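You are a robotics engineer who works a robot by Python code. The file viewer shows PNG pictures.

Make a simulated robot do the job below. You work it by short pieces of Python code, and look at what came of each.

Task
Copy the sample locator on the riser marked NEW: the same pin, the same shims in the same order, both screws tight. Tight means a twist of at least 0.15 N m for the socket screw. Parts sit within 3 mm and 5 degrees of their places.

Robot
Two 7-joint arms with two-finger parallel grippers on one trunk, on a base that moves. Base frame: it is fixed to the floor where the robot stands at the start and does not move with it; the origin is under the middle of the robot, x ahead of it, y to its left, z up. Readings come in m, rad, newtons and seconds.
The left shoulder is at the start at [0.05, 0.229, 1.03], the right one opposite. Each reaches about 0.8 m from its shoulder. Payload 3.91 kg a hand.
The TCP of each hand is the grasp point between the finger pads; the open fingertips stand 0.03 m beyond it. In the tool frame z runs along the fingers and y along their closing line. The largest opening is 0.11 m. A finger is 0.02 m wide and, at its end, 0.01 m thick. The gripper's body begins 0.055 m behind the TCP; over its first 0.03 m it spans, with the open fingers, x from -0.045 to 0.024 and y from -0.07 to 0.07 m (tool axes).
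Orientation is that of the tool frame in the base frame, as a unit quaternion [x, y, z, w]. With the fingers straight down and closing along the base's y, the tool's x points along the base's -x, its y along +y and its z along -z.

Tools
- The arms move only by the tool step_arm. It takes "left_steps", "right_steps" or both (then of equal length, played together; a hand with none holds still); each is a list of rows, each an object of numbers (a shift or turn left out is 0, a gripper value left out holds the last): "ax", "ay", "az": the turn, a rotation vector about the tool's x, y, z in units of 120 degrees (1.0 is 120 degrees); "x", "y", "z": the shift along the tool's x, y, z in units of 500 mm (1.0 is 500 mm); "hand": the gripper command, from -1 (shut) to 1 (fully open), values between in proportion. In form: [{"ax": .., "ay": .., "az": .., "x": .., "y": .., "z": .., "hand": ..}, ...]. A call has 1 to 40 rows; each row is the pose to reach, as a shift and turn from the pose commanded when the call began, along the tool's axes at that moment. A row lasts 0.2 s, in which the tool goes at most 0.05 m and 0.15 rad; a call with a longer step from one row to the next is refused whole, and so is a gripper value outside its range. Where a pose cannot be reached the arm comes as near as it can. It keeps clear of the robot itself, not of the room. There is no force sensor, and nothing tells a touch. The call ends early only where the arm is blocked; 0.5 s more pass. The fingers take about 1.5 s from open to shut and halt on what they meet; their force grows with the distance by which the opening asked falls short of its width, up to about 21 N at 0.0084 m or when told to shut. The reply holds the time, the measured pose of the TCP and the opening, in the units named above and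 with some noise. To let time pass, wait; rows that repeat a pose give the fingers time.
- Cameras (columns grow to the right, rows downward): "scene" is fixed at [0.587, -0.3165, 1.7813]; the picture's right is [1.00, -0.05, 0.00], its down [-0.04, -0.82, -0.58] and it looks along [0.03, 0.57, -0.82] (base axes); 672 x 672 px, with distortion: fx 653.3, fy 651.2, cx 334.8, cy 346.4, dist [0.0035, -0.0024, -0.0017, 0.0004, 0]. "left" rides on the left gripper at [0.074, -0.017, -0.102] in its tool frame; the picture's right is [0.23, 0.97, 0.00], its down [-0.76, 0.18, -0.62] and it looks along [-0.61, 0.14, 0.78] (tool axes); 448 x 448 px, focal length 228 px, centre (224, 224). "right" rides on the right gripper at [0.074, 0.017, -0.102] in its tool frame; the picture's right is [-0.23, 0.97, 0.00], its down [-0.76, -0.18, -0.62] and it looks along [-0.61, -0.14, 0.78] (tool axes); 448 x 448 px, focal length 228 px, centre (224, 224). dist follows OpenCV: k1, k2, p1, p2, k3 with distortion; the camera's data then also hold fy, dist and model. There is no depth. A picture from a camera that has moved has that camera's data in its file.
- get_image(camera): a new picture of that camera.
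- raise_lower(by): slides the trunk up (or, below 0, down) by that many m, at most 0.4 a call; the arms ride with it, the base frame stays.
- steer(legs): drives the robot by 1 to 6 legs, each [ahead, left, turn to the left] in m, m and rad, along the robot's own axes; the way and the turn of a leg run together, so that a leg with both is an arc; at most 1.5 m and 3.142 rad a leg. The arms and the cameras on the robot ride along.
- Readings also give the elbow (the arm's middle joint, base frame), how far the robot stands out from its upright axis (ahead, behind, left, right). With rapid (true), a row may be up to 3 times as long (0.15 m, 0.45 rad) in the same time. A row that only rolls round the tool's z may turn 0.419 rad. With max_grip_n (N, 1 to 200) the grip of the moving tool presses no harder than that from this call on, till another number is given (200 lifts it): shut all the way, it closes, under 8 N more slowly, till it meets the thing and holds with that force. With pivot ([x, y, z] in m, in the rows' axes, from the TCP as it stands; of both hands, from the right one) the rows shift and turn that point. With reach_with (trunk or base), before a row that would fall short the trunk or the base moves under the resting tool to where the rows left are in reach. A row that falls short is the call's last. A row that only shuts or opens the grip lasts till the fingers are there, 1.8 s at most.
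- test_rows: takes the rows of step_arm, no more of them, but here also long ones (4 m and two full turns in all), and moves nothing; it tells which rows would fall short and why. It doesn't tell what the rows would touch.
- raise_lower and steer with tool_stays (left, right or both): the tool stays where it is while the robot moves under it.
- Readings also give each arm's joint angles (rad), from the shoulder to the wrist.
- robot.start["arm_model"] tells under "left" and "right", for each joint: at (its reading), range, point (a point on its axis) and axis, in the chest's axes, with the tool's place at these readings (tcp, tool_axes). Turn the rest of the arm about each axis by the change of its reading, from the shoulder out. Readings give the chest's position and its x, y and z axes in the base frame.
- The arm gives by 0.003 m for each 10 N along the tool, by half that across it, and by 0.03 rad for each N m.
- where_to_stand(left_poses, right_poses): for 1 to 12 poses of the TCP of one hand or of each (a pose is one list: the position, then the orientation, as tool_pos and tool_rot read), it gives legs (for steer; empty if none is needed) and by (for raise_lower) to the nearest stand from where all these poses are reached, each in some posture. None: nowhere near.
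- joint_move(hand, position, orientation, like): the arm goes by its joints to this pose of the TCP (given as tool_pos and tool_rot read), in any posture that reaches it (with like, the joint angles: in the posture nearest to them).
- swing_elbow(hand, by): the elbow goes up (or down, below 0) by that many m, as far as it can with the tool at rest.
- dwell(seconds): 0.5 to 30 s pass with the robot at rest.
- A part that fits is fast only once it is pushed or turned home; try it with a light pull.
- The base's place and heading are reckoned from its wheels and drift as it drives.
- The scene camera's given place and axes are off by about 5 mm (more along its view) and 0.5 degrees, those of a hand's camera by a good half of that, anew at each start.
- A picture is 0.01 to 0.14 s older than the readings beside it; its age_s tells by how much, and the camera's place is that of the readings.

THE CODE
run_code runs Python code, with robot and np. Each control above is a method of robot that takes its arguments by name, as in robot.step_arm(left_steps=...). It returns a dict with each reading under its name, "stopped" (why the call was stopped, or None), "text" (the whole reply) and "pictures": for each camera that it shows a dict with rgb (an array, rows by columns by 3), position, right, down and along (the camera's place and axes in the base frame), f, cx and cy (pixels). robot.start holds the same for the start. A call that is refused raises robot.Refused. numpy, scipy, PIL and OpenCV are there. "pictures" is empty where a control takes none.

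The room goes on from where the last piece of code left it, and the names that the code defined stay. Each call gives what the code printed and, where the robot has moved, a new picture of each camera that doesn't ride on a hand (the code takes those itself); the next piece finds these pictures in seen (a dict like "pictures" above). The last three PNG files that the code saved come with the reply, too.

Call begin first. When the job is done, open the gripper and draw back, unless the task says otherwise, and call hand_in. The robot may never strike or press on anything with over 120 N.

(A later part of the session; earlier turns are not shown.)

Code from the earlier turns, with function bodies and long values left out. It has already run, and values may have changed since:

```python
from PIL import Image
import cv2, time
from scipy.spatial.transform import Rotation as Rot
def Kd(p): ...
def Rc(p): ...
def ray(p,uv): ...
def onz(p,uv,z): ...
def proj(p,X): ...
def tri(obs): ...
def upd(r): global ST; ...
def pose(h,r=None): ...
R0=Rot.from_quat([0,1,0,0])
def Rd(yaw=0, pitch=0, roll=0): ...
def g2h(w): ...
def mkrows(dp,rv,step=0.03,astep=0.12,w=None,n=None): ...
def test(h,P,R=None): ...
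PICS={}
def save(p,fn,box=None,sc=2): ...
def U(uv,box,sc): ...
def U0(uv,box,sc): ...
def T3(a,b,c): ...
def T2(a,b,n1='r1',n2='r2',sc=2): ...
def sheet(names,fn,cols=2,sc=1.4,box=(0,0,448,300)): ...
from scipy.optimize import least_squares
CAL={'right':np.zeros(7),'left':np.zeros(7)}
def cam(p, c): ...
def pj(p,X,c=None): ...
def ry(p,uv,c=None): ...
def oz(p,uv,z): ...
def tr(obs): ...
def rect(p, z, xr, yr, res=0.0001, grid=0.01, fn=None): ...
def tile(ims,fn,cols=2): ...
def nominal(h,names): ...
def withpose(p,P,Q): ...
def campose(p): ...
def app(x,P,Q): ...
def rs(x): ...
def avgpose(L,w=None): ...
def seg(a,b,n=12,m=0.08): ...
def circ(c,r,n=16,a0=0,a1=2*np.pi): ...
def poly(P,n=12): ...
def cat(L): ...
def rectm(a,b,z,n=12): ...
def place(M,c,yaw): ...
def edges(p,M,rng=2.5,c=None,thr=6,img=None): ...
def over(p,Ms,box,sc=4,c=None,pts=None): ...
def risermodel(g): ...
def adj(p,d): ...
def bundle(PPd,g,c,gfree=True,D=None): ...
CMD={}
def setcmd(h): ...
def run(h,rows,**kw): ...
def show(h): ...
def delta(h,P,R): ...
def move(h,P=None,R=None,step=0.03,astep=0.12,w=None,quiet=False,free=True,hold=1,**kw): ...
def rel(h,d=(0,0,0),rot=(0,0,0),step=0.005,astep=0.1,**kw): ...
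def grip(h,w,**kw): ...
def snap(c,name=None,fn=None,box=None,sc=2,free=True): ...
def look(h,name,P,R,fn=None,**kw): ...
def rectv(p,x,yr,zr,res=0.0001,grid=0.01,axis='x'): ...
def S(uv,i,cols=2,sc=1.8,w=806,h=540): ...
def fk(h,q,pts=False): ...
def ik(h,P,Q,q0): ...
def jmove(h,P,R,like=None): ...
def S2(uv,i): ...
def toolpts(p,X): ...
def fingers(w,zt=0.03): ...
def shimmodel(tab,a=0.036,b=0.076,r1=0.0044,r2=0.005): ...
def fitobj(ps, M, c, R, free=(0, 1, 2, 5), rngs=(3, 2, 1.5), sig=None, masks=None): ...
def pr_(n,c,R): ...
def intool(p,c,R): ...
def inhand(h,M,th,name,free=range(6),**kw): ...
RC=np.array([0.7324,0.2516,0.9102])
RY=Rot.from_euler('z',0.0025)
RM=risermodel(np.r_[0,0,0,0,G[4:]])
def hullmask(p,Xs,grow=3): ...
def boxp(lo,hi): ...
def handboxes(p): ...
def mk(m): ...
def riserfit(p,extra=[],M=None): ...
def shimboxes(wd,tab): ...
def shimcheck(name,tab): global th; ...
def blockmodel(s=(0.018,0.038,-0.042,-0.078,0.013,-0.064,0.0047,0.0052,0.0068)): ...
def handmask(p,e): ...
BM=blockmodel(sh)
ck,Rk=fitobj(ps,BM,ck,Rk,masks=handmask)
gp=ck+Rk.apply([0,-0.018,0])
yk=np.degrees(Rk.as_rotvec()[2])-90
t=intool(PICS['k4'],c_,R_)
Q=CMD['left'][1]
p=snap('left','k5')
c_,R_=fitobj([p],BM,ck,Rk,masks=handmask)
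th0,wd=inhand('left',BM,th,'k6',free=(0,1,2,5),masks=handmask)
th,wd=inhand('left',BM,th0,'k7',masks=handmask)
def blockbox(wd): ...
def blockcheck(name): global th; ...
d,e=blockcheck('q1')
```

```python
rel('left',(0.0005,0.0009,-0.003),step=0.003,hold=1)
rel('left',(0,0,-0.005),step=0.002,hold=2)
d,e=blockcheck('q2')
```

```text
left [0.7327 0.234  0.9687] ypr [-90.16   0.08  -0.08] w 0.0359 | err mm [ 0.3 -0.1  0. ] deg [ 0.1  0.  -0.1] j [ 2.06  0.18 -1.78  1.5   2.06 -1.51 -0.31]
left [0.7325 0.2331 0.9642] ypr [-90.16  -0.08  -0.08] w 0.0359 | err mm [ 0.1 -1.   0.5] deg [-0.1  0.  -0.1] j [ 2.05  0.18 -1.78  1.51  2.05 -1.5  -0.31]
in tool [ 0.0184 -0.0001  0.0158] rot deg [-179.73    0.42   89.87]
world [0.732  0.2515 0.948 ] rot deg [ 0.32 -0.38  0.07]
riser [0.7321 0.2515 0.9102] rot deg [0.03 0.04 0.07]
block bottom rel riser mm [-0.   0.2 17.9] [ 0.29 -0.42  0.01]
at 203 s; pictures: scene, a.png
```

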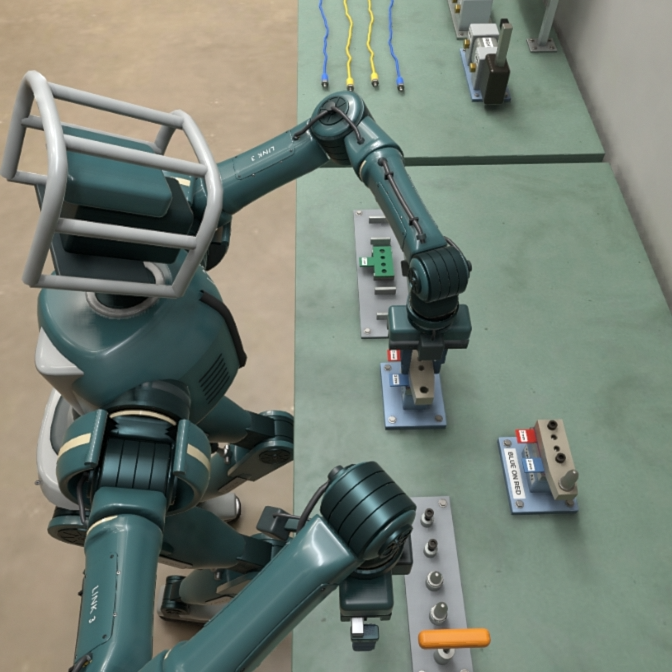

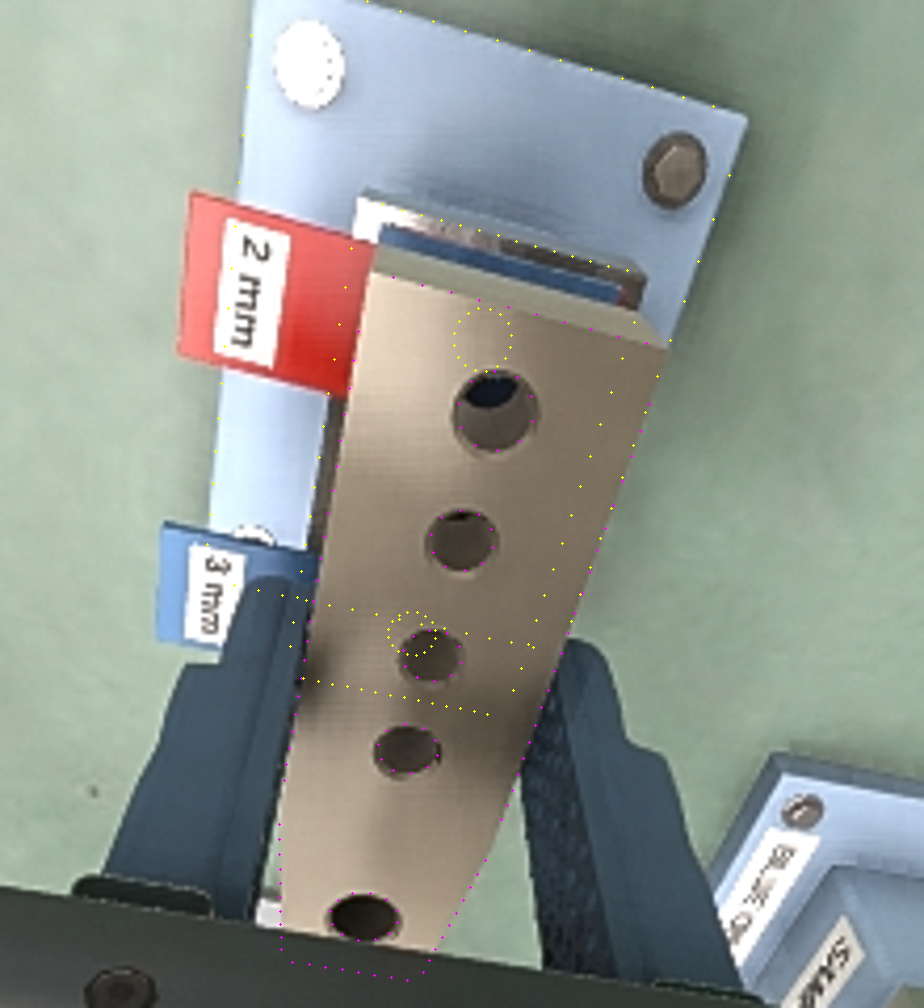

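```python
rel('left',(0,0.0001,-0.006),step=0.002,hold=2)
d,e=blockcheck('q3')
if d[2]<0.0132 and abs(e[0])<1.5:
    rel('left',(0,0,-(d[2]-0.0048)),step=0.002,hold=2)
    d,e=blockcheck('q4')
```

```text
left [0.7322 0.2338 0.9569] ypr [-90.16  -0.    -0.16] w 0.0359 | err mm [-0.2 -0.4 -0.8] deg [-0.   0.1 -0.1] j [ 2.04  0.18 -1.78  1.52  2.04 -1.49 -0.3 ]
in tool [ 0.0184 -0.0001  0.016 ] rot deg [-179.96    0.49   89.86]
world [0.7317 0.2517 0.9415] rot deg [ 0.09 -0.41  0.08]
riser [0.7319 0.2517 0.91  ] rot deg [0.06 0.04 0.09]
block bottom rel riser mm [-0.1  0.1 11.5] [ 0.04 -0.45 -0.01]
left [0.7325 0.2324 0.9509] ypr [-90.16   0.08  -0.08] w 0.0359 | err mm [ 0.1 -1.8 -0.1] deg [ 0.1  0.  -0.1] j [ 2.03  0.18 -1.79  1.52  2.03 -1.48 -0.3 ]
in tool [ 0.0184 -0.0001  0.0159] rot deg [-179.84    0.66   89.88]
world [0.7322 0.2515 0.9352] rot deg [ 0.26 -0.6   0.07]
riser [0.7322 0.2515 0.9105] rot deg [0.1  0.04 0.16]
block bottom rel riser mm [0.1 0.1 4.7] [ 0.15 -0.64 -0.08]
at 206 s; pictures: scene, a.png
```

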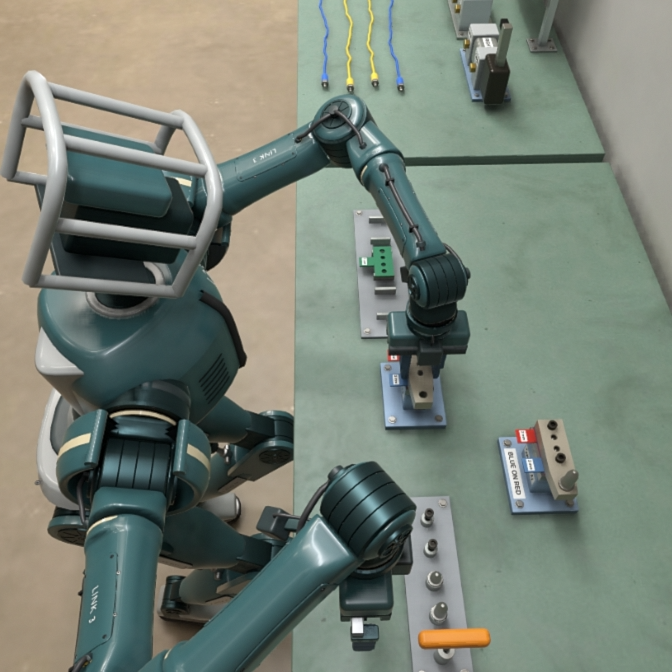

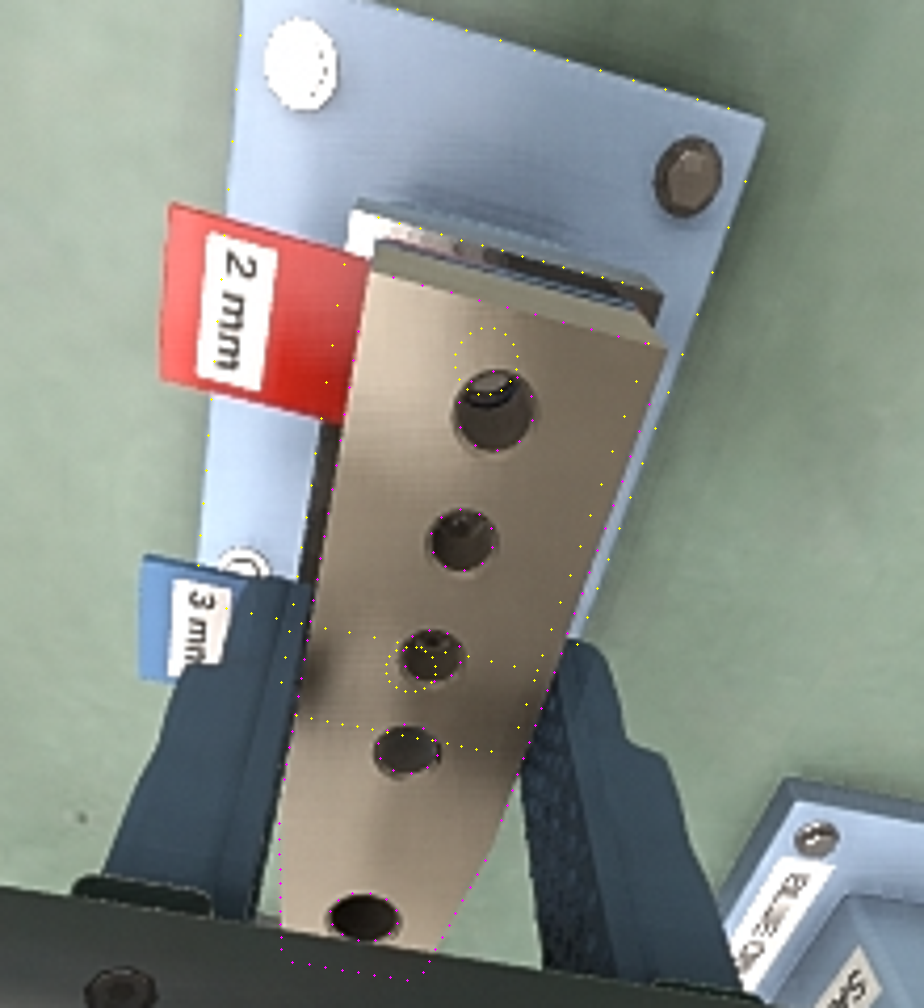

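```python
rel('left',(0,0,-0.002),step=0.001,hold=2)
d,e=blockcheck('q5')
rel('left',(0,0,0.0015),step=0.001,hold=1)
grip('left',0.055)
rel('left',(0,0,0.045),step=0.01,hold=2)
p=snap('left','q6')
cK,RK=fitobj([p],BM,RC+[0,0,0.025],RY,masks=handmask);pr_('blk',cK,RK)
Image.fromarray(over(p,[place(BM,cK,RK)],(120,10,340,250),4.2)).save('a.png')
```

```text
left [0.7331 0.2342 0.95  ] ypr [-90.16  -0.08  -0.08] w 0.0359 | err mm [0.7 0.  1. ] deg [-0.1  0.  -0.1] j [ 2.04  0.18 -1.8   1.52  2.04 -1.47 -0.3 ]
in tool [ 0.0184 -0.0001  0.0159] rot deg [-179.88    0.83   89.9 ]
world [0.732  0.252  0.9336] rot deg [ 0.14 -0.77  0.02]
riser [0.732  0.2521 0.9099] rot deg [0.08 0.1  0.08]
block bottom rel riser mm [0.3 0.  3.7] [ 0.06 -0.86 -0.06]
left [0.733  0.2343 0.95  ] ypr [-90.16  -0.08  -0.08] w 0.0359 | err mm [ 0.6  0.1 -0.5] deg [-0.1  0.  -0.1] j [ 2.04  0.18 -1.8   1.53  2.04 -1.47 -0.3 ]
left [0.7325 0.2336 0.9507] ypr [-89.84   0.08   0.08] w 0.055 | err mm [ 0.1 -0.6  0.2] deg [ 0.1 -0.2  0.2] j [ 2.04  0.18 -1.8   1.53  2.04 -1.47 -0.3 ]
left [0.7329 0.2332 0.9969] ypr [-89.84   0.08   0.08] w 0.055 | err mm [ 0.5 -1.   1.4] deg [ 0.1 -0.2  0.2] j [ 2.1   0.17 -1.76  1.45  2.1  -1.55 -0.34]
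blk [0.7321 0.2519 0.9341] rot deg [0.   0.   0.24]
at 210 s; pictures: scene, a.png
```

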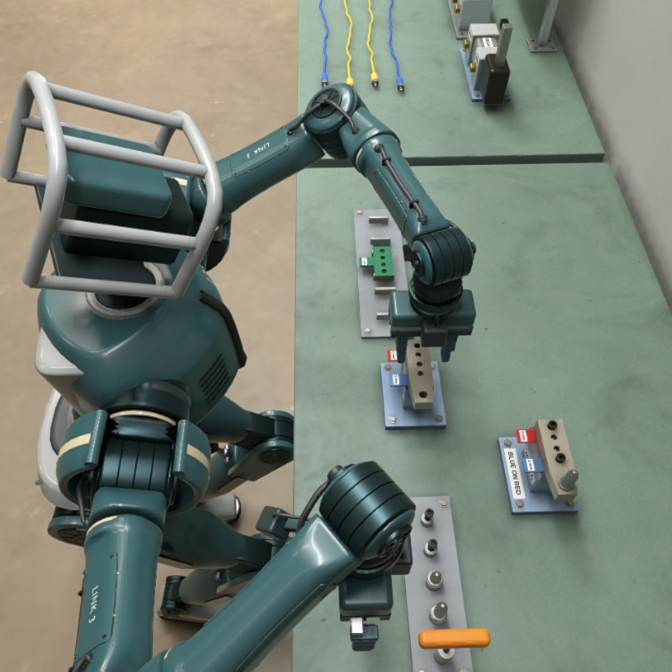

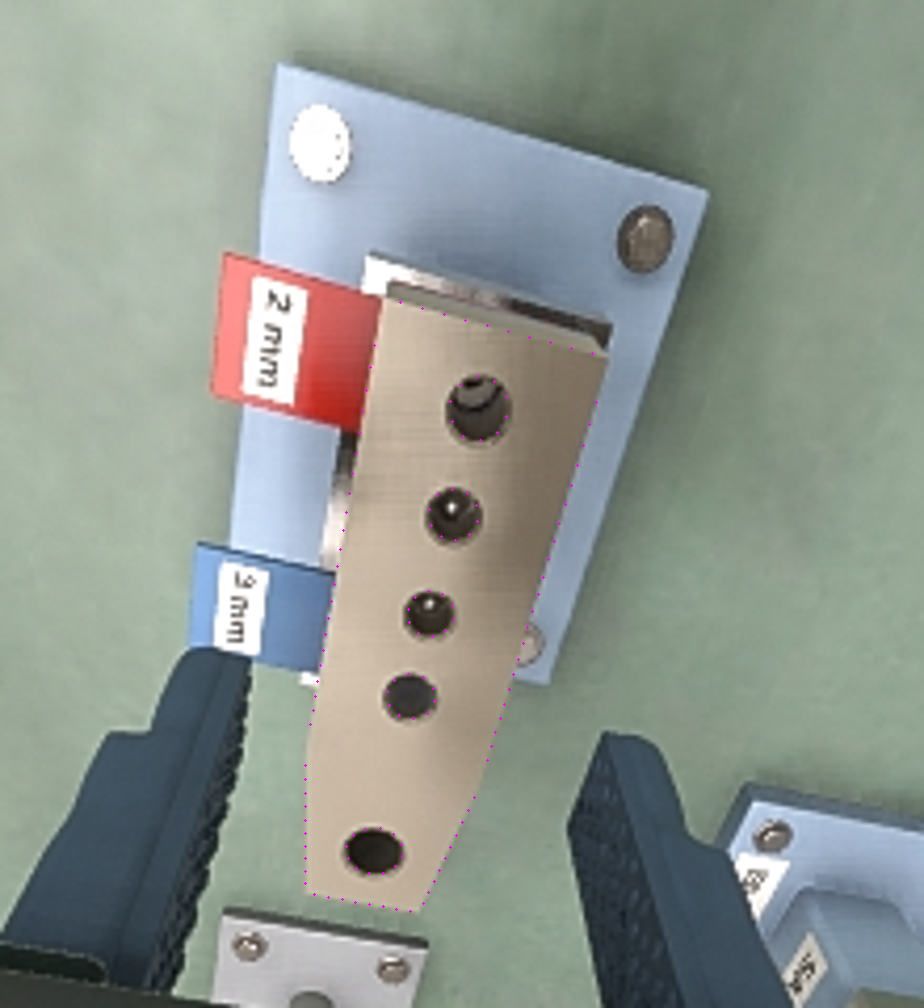

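```python
move('left',[0.745,0.40,1.02],Rd(-90,0),w=0.11)
print(test('left',[0.75,0.39,0.975],Rd(-90,50)))
look('left','o1',[0.75,0.39,0.975],Rd(-90,50),'a.png')
move('right',[0.70,0.0,1.05],Rd(0,0))
look('right','t1',[0.733,0.029,0.92],Rd(0,0),w=0.03)
save(PICS['t1'],'b.png',(140,60,340,260),5)
```

```text
left [0.7457 0.3973 1.0208] ypr [-89.84  -0.     0.16] w 0.1098 | err mm [ 0.7 -2.7  0.8] deg [ 0.  -0.2  0.2] j [ 2.16  0.61 -1.78  1.65  2.05 -1.67 -0.56]
every row is in reach
left [0.7502 0.3904 0.9751] ypr [-89.99 -49.69   0.17] w 0.1098 | err mm [0.2 0.4 0.1] deg [ 0.3 -0.1  0.1] j [ 1.76  1.02 -1.6   1.8   2.35 -1.09 -0.92]
right [0.7005 0.0022 1.0505] ypr [-0.11  0.    0.34] w 0.1102 | err mm [0.5 2.2 0.5] deg [ 0.3 -0.  -0.1] j [ 2.48  0.87 -2.05  1.8  -0.98  1.7  -2.31]
right [0.7335 0.0279 0.9213] ypr [ 0.   -0.23  0.  ] w 0.0298 | err mm [ 0.5 -1.1  1.3] deg [-0.  -0.2 -0. ] j [ 2.24  0.8  -2.15  1.88 -1.16  1.38 -2.24]
at 217 s; pictures: scene, a.png, b.png
```

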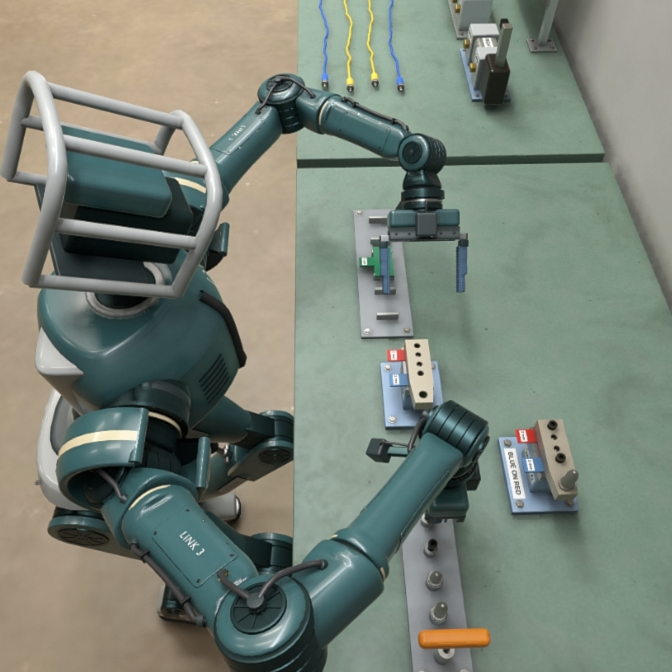

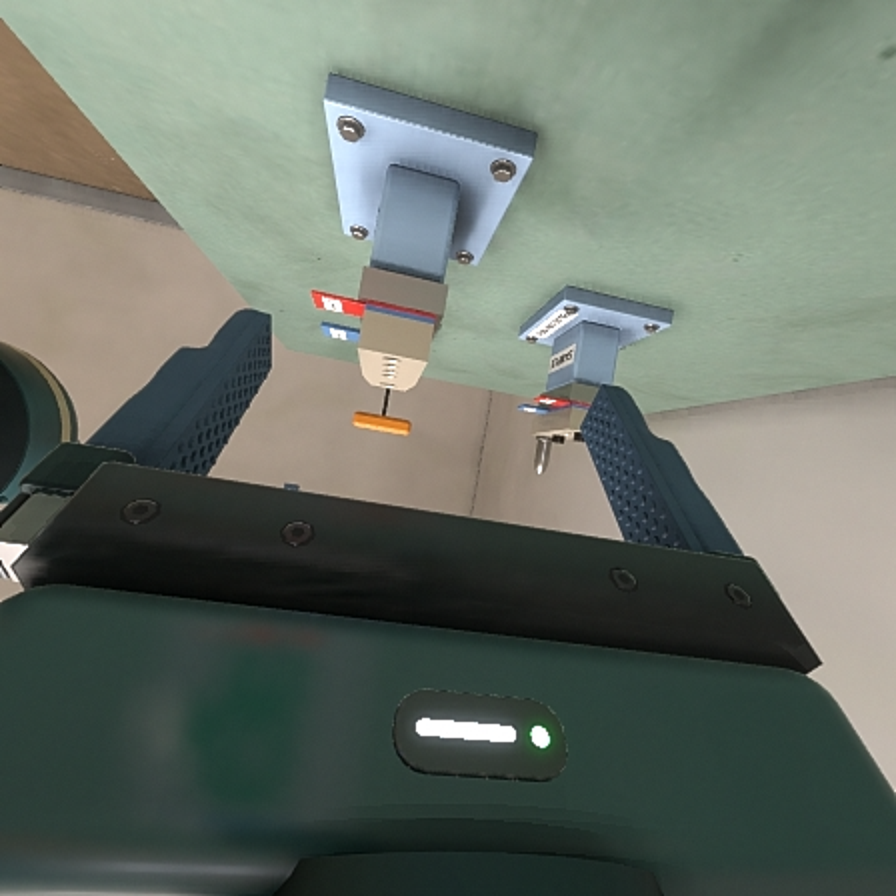

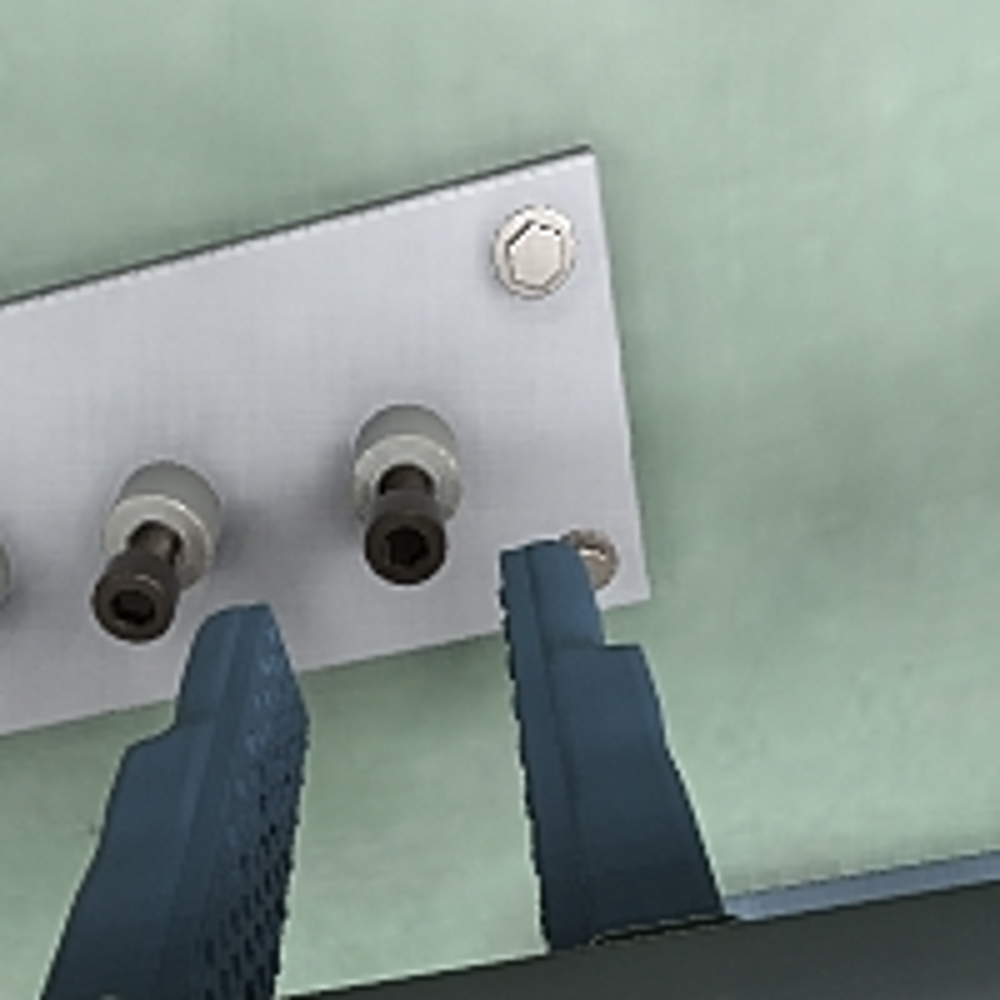

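```python
def revsil(p,prof,c,R,na=36,dz=0.0015,extra_rings=()):
    # prof: list of (z,r) in object frame; returns outline points (object frame) as seen from p
    o=R.inv().apply(cam(p,CAL[p['cam']])[0]-c);phi=np.arctan2(o[1],o[0]);rho=np.hypot(o[0],o[1])
    L=[]
    for z,r in prof:
        if r>0.001: L.append(circ((0,0,z),r,na))
    for (z0,r0),(z1,r1) in zip(prof[:-1],prof[1:]):
        if abs(z1-z0)<1e-5: continue
        k=(r1-r0)/(z1-z0);ca=(r0+k*(o[2]-z0))/rho
        if abs(ca)>=1: continue
        for sg in (1,-1):
            a=phi+sg*np.arccos(ca);u=np.array([np.cos(a),np.sin(a),0])
            L.append(seg(u*r0+[0,0,z0],u*r1+[0,0,z1],max(1,int(abs(z1-z0)/dz)),0.15))
    M=cat(L);u=pj(p,place(M,c,R)[0]);lo=u.min(0)-3;sc=12;sz=((u.max(0)+3-lo)*sc).astype(int)
    m=np.zeros((sz[1],sz[0]),np.uint8)
    for a,b in zip(prof[:-1],prof[1:]):
        X=np.concatenate([circ((0,0,z),r,72)[0] for z,r in (a,b)]);cv2.fillConvexPoly(m,cv2.convexHull(np.round((pj(p,R.apply(X)+c)-lo)*sc).astype(np.int32)),1)
    m=cv2.erode(m,np.ones((5,5),np.uint8));i=np.round((u-lo)*sc).astype(int);k=m[i[:,1],i[:,0]]==0
    return cat([(M[0][k],M[1][k])]+[circ((0,0,z),r,na) for z,r in extra_rings])
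def fitrev(ps,prof,c,R=None,free=(0,1,2),rngs=(3,2,1.5),sig=None,masks=None,zr=None,extra_rings=()):
    c=np.array(c,float);R=R or Rot.identity();free=list(free);x=np.zeros(len(free))
    def pl(x):
        d=np.zeros(6);d[free]=x;return c+d[:3],Rot.from_rotvec(d[3:])*R
    for rng in rngs:
        Ms=[revsil(p,prof,*pl(x),extra_rings=extra_rings) for p in ps]
        if zr: Ms=[(M[0][k],M[1][k]) for M in Ms for k in [(M[0][:,2]>=zr[0])&(M[0][:,2]<=zr[1])]]
        E=[edges(p,place(M,*pl(x)),rng) for p,M in zip(ps,Ms)]
        W=[w*(masks(p,e) if masks else 1) for p,(e,nn,w) in zip(ps,E)]
        def f(x):
            o=[]
            for p,M,(e,nn,_),w in zip(ps,Ms,E,W):
                r=((pj(p,place(M,*pl(x))[0])-e)*nn).sum(1)/(0.25*rng);o.append(w*np.sign(r)*np.sqrt(np.log1p(r*r)))
            if sig is not None: o.append(x/np.array(sig))
            return np.concatenate(o)
        x=least_squares(f,x,x_scale=1e-3).x
    return (*pl(x),[place(M,*pl(x)) for M in Ms])
def screwprof(L=0.03): return [(-0.008-L,0.0038),(-0.008,0.0038),(-0.008,0.0065),(-0.0005,0.0065),(0,0.006)]
look('right','t2',[0.733,0.029,0.92],Rd(-90,0))
look('right','t3',[0.733,0.029,0.905],Rd(0,0))
ps=[PICS[n] for n in('t1','t2','t3','r2')]
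cs,Rs,Ms=fitrev(ps,screwprof(),(0.733,0.029,0.865),free=(0,1,2,3,4),sig=[.003]*3+[.03]*2,zr=(-0.019,1),masks=handmask);pr_('screw',cs,Rs)
for p in ps: 
    c_,R_,_=fitrev([p],screwprof(),cs,Rs,free=(0,1),zr=(-0.019,1),masks=handmask);print(c_)
def zoom(p,Ms,X,half=25,sc=10):
    u=np.round(pj(p,X)[0]).astype(int);return over(p,Ms,(u[0]-half,u[1]-half,u[0]+half,u[1]+half),sc)
tile([zoom(p,[M],cs-[0,0,.01],30) for p,M in zip(ps,Ms)],'a.png')
```

```text
right [0.7327 0.0295 0.9198] ypr [-89.84  -0.08  -0.24] w 0.0298 | err mm [-0.3  0.5 -0.2] deg [-0.1  0.2  0.2] j [ 2.26  0.79 -2.19  1.87 -1.14  1.36 -0.68]
right [0.7341 0.0286 0.9056] ypr [ 0.11  0.   -0.11] w 0.0298 | err mm [ 1.1 -0.4  0.6] deg [-0.1 -0.   0.1] j [ 2.1   0.85 -2.03  1.89 -1.26  1.43 -2.2 ]
screw [0.7328 0.0295 0.866 ] rot deg [-0.93 -1.75  0.01]
[0.732  0.0294 0.866 ]
[0.733  0.0302 0.866 ]
[0.7326 0.0299 0.866 ]
[0.7332 0.0294 0.866 ]
at 224 s; pictures: scene, a.png
```

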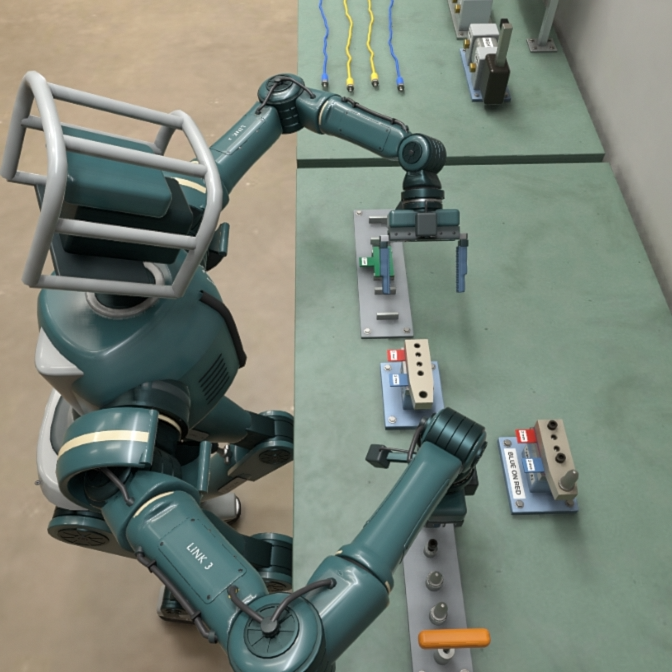

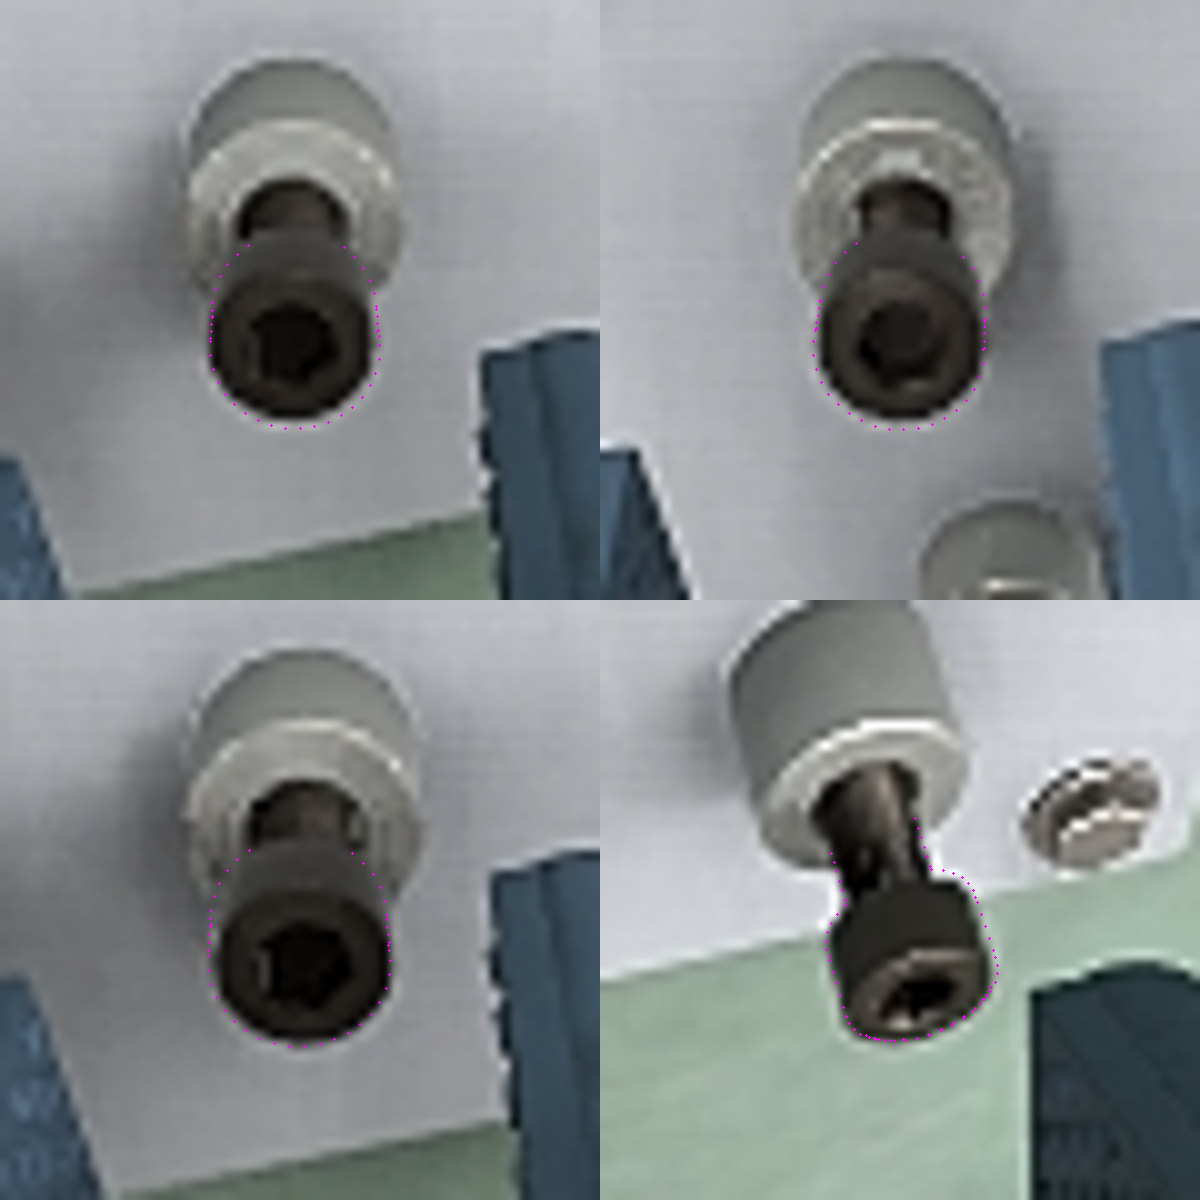

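```python
def screwprof(L=0.03): return [(-0.008-L,0.0038),(-0.008,0.0038),(-0.008,0.0063),(-0.0007,0.0063),(0,0.0056)]
I=Rot.identity()
cs=np.array([0.7326,0.0297,0.8656])
p=PICS['t3'];c_,_,_=fitrev([p],screwprof(),cs,I,free=(0,1),zr=(-0.019,1),masks=handmask);t=intool(p,c_,I)[0];print(t)
d=CMD['right'][1].apply(t-[0,0,0.0225]);print(d)
rel('right',d,hold=2,w=0.024)
p=snap('right','t4');c_,_,Ms=fitrev([p],screwprof(),cs,I,free=(0,1),zr=(-0.019,1),masks=handmask);t=intool(p,c_,I)[0];print(t)
Image.fromarray(zoom(p,Ms+[toolpts(p,fingers(0.024))],c_,45)).save('a.png')
```

```text
[0.0004 0.001  0.0399]
[-0.0004  0.001  -0.0174]
right [0.7328 0.0298 0.8875] ypr [ 0.11  0.   -0.11] w 0.0238 | err mm [-0.1 -0.1 -0.2] deg [-0.1 -0.   0.1] j [ 2.07  0.85 -2.04  1.91 -1.29  1.4  -2.18]
[-0.0013 -0.0004  0.022 ]
at 225 s; pictures: scene, a.png
```

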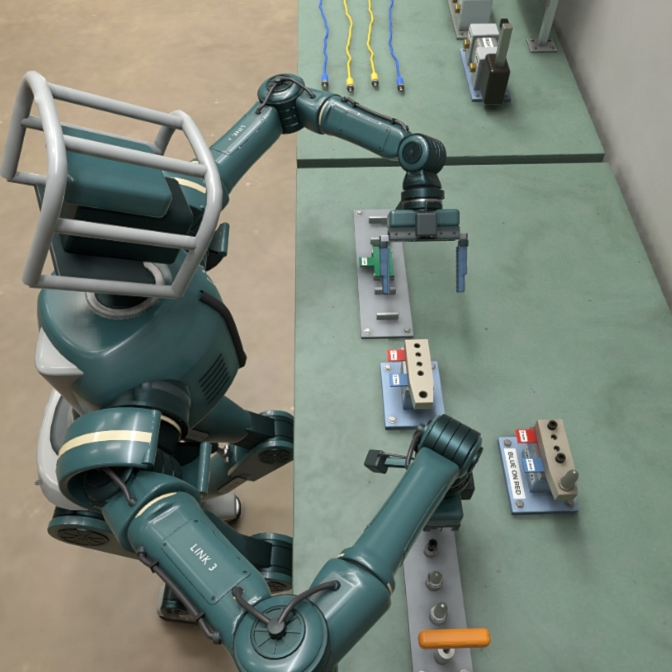

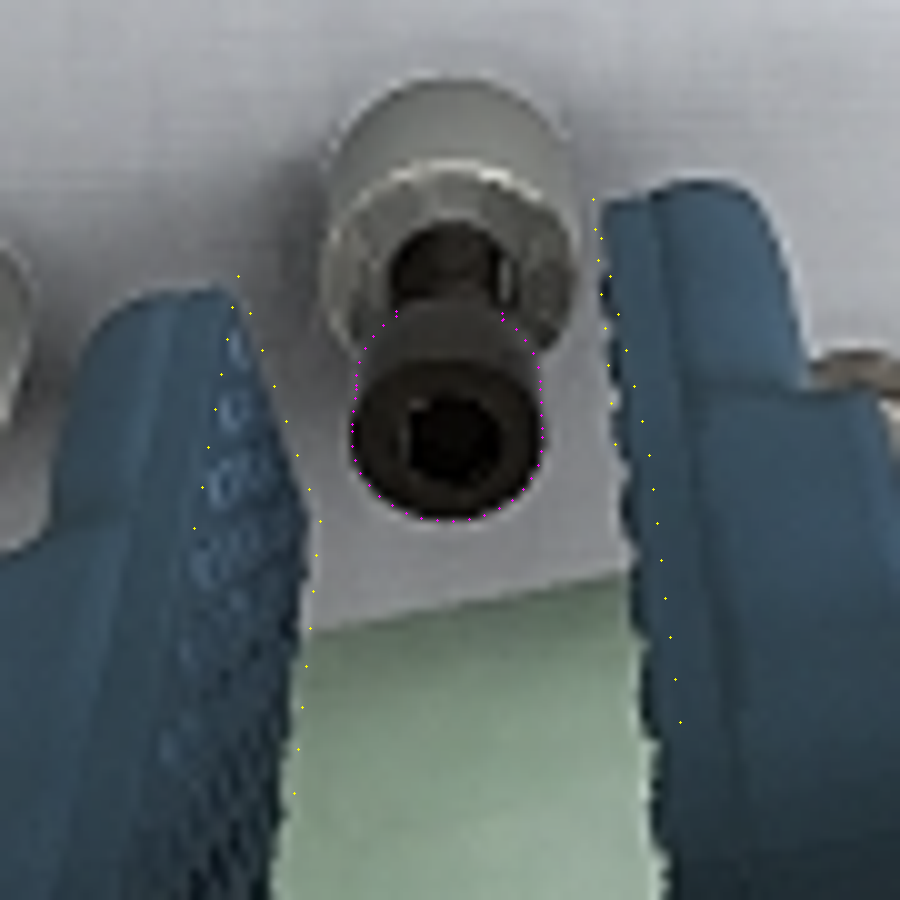

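```python
rel('right',(0.0011,-0.0003,0),hold=2)
grip('right',0,max_grip_n=200)
p=snap('right','t5');c_,_,Ms=fitrev([p],screwprof(),cs,I,free=(0,1),zr=(-0.019,1));t=intool(p,c_,I)[0];print(t)
rel('right',(0,0,0.04),step=0.004,hold=2)
p2=snap('right','t6')
tile([zoom(p,Ms,c_,45,8),zoom(p2,[],toolpts(p2,t),45,8)],'a.png')
```

```text
right [0.7334 0.03   0.8872] ypr [ 0.11  0.   -0.11] w 0.0238 | err mm [-0.6  0.4 -0.5] deg [-0.1 -0.   0.1] j [ 2.07  0.85 -2.04  1.9  -1.29  1.4  -2.19]
right [0.7333 0.0296 0.888 ] ypr [ 0.11  0.   -0.11] w 0.0119 | err mm [-0.7 -0.   0.3] deg [-0.1 -0.   0.1] j [ 2.07  0.85 -2.04  1.9  -1.29  1.4  -2.19]
[ 0.0003 -0.0001  0.0221]
right [0.7332 0.0311 0.9268] ypr [ 0.11  0.   -0.11] w 0.0119 | err mm [-0.8  1.5 -0.9] deg [-0.1 -0.   0.1] j [ 2.14  0.84 -2.    1.87 -1.22  1.48 -2.21]
at 229 s; pictures: scene, a.png
```

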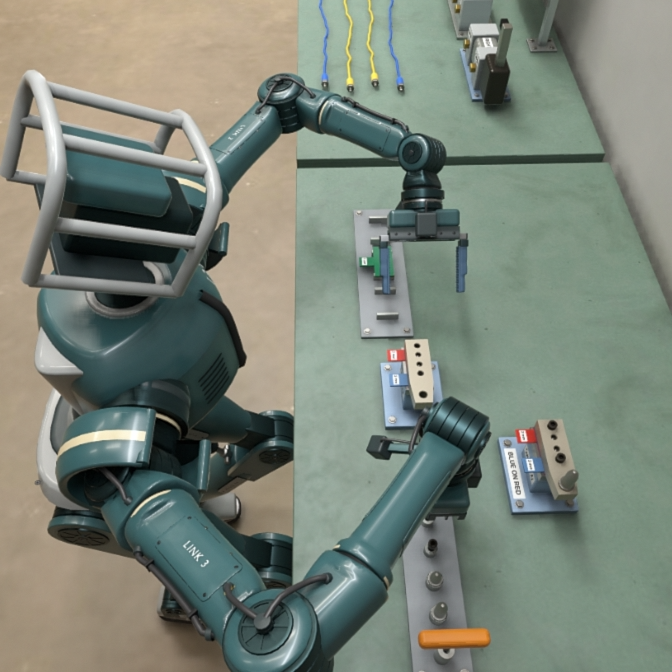

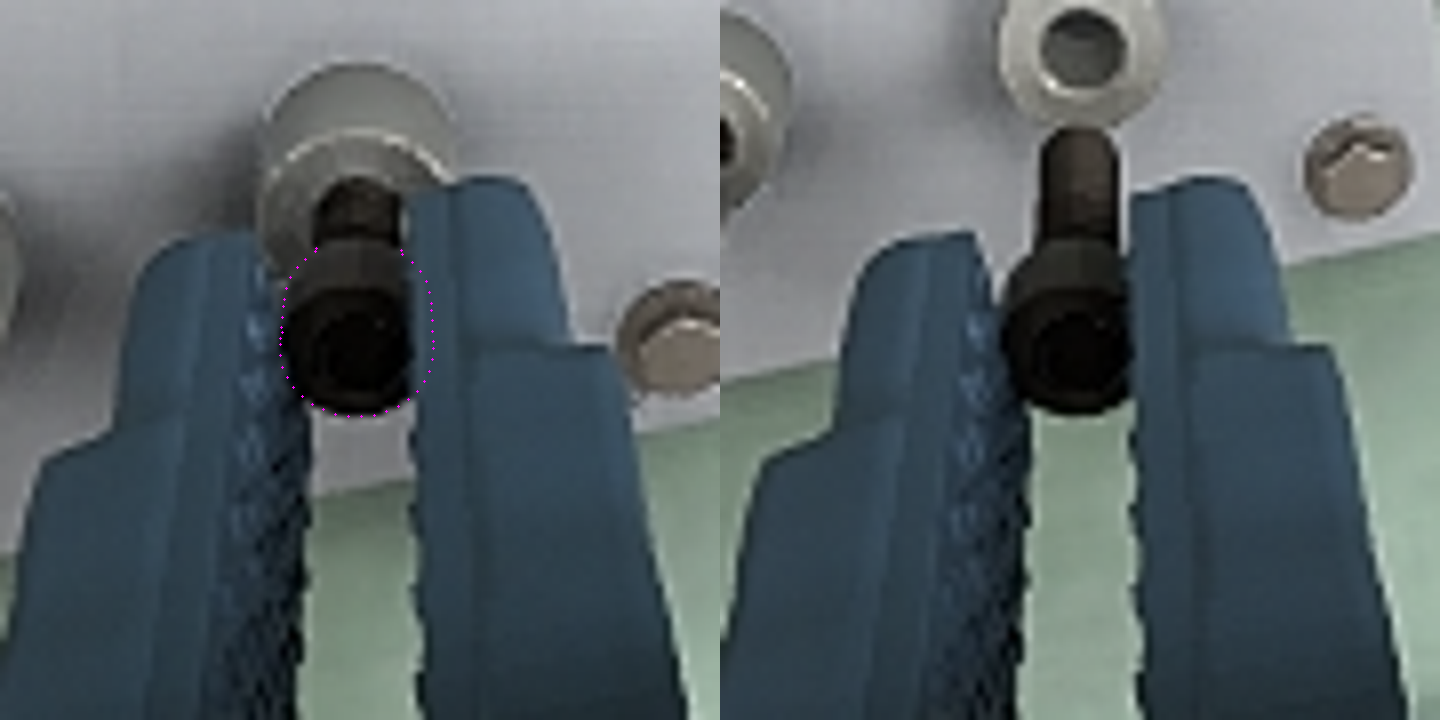

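```python
H1=RC+RY.apply([0,0.026,0.0245]);H2=RC+RY.apply([0,-0.026,0.0245]);H3=RC+RY.apply([0,-0.0643,0.0245]);print(H1,H2,H3)
move('right',[0.733,0.03,1.03],step=0.02)
move('right',[H1[0],H1[1],1.03],Rd(0,0),step=0.025)
look('right','u1',[H1[0],H1[1],1.005],Rd(0,0),step=0.01)
pl=snap('left','u1l')
tile([zoom(PICS['u1'],[circ(H1,0.005)],H1,50,8),zoom(pl,[circ(H1,0.005)],H1+[0,0,.02],50,8)],'a.png')
```

```text
[0.7323 0.2776 0.9347] [0.7325 0.2256 0.9347] [0.7326 0.1873 0.9347]
right [0.734  0.0303 1.0307] ypr [ 0.11  0.   -0.11] w 0.0119 | err mm [1.  0.3 0.7] deg [-0.1 -0.   0.1] j [ 2.28  0.79 -1.9   1.71 -1.07  1.7  -2.26]
right [0.732  0.2767 1.0315] ypr [ 0.11  0.   -0.11] w 0.0119 | err mm [-0.3 -0.9  1.5] deg [-0.1  0.   0.1] j [ 2.2   0.11 -1.8   1.36 -0.93  1.57 -1.96]
right [0.7301 0.2781 1.0045] ypr [ 0.11  0.   -0.11] w 0.0119 | err mm [-2.2  0.5 -0.5] deg [-0.1 -0.   0.1] j [ 2.17  0.12 -1.82  1.41 -0.96  1.52 -1.94]
at 235 s; pictures: scene, a.png
```

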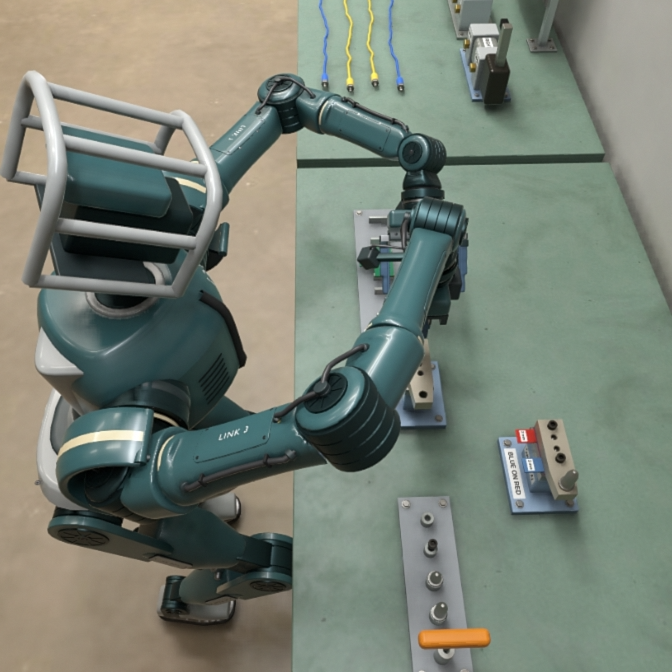

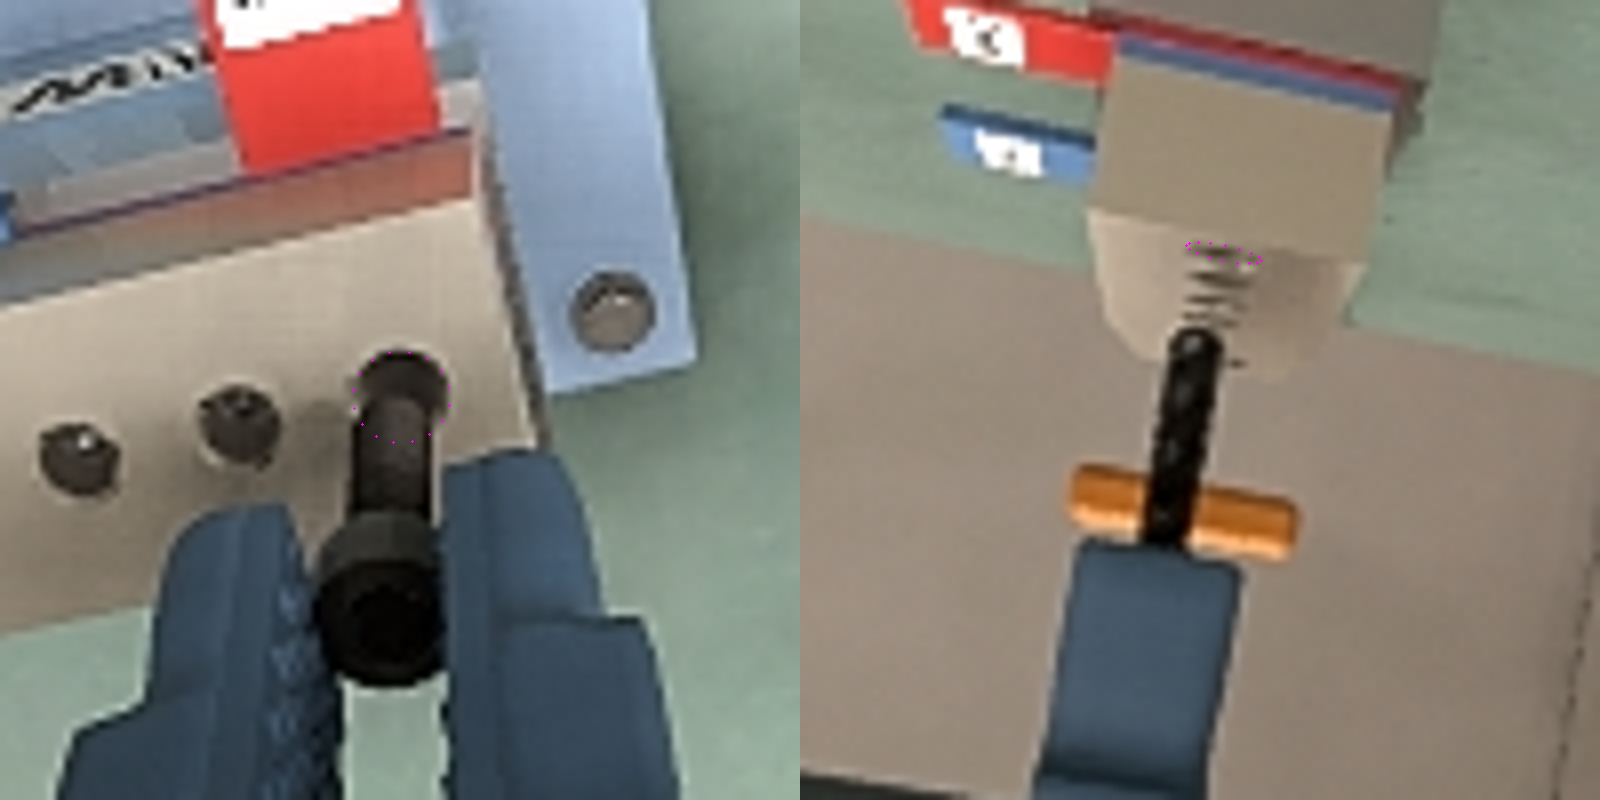

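```python
BT=0.0247
BMc=place(BM,np.array([0,0.0004,BT]),0.0)
def stackmodel(p):
    o=RY.inv().apply(cam(p,CAL[p['cam']])[0]-RC)
    L=[BMc]
    # base plate and riser top: only edges on the camera's side, which nothing hides
    for a,b,z,n in ((0.0989,0.1248,-0.0767,16),(0.044,0.08,0,12)):
        if o[0]<-a/2: L.append(seg((-a/2,-b/2,z),(-a/2,b/2,z),n))
        if o[0]>a/2: L.append(seg((a/2,-b/2,z),(a/2,b/2,z),n))
        if o[1]>b/2: L.append(seg((-a/2,b/2,z),(a/2,b/2,z),n))
        if o[1]<-b/2 and z<0: L.append(seg((-a/2,-b/2,z),(a/2,-b/2,z),n))
    a,b,z=0.0989,0.1248,-0.0767
    if abs(o[0])>0.04: L+=[seg((np.sign(o[0])*a/2,s*b/2,z),(0,s*b/2,z),8) for s in(1,-1)]
    if abs(o[1])>0.04: L+=[seg((s*a/2,np.sign(o[1])*b/2,z),(s*a/2,0,z),8) for s in(1,-1)]
    if o[1]>0.06: L+=[seg((s*0.018,0.038,0.005),(s*0.018,0.038,BT),8) for s in(1,-1)]+[seg((-.018,.038,.005),(.018,.038,.005),10)]
    return cat(L)
def register(p,extra=[],verbose=True):
    m=hullmask(p,handboxes(p)+extra);M=stackmodel(p)
    c,R=fitobj([p],M,RC,RY,free=range(6),sig=[.001,.001,.001,.002,.002,.003],masks=mk(m))
    T=RY*R.inv();P,Q=campose(p);q=withpose(p,RC+T.apply(P-c),T*Q)
    if verbose: print('reg',p['cam'],np.round((c-RC)*1000,1),np.round((R*RY.inv()).as_rotvec(degrees=True),2),'tcp',campose(q)[0],np.round((campose(q)[1]*R0.inv()).as_euler('ZYX',degrees=True),2))
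    return q
def cylpts(c,z0,z1,r): return np.concatenate([circ(np.array(c)+[0,0,z],r)[0] for z in (z0,z1)])
p=PICS['u1'];top=toolpts(p,[0,0,0.022])
a=register(p,[cylpts(top,-0.04,0,0.005)]);b=register(pl,[cylpts(top,-0.04,0,0.005)]+handboxes(p))
top=toolpts(a,[0.0003,0,0.0221])
tile([rectv(b,top[1],(0.715,0.75),(0.925,0.99),0.0001,0.005,axis='y'),rectv(a,top[0],(0.26,0.295),(0.925,0.99),0.0001,0.005)],'b.png');print(top)
tile([zoom(a,[place(stackmodel(a),RC,RY)],H1,90,4),zoom(b,[place(stackmodel(b),RC,RY)],RC,90,4)],'a.png')
```

```text
reg right [ 0.1 -0.2 -1.8] [ 0.06  0.16 -0.07] tcp [0.7306 0.2777 1.0064] [ 0.12 -0.17 -0.12]
reg left [0.1 0.3 0.3] [-0.02  0.1  -0.05] tcp [0.7493 0.3897 0.9749] [-90.18 -49.77   0.29]
[0.7303 0.2776 0.9843]
at 235 s; pictures: b.png, a.png
```

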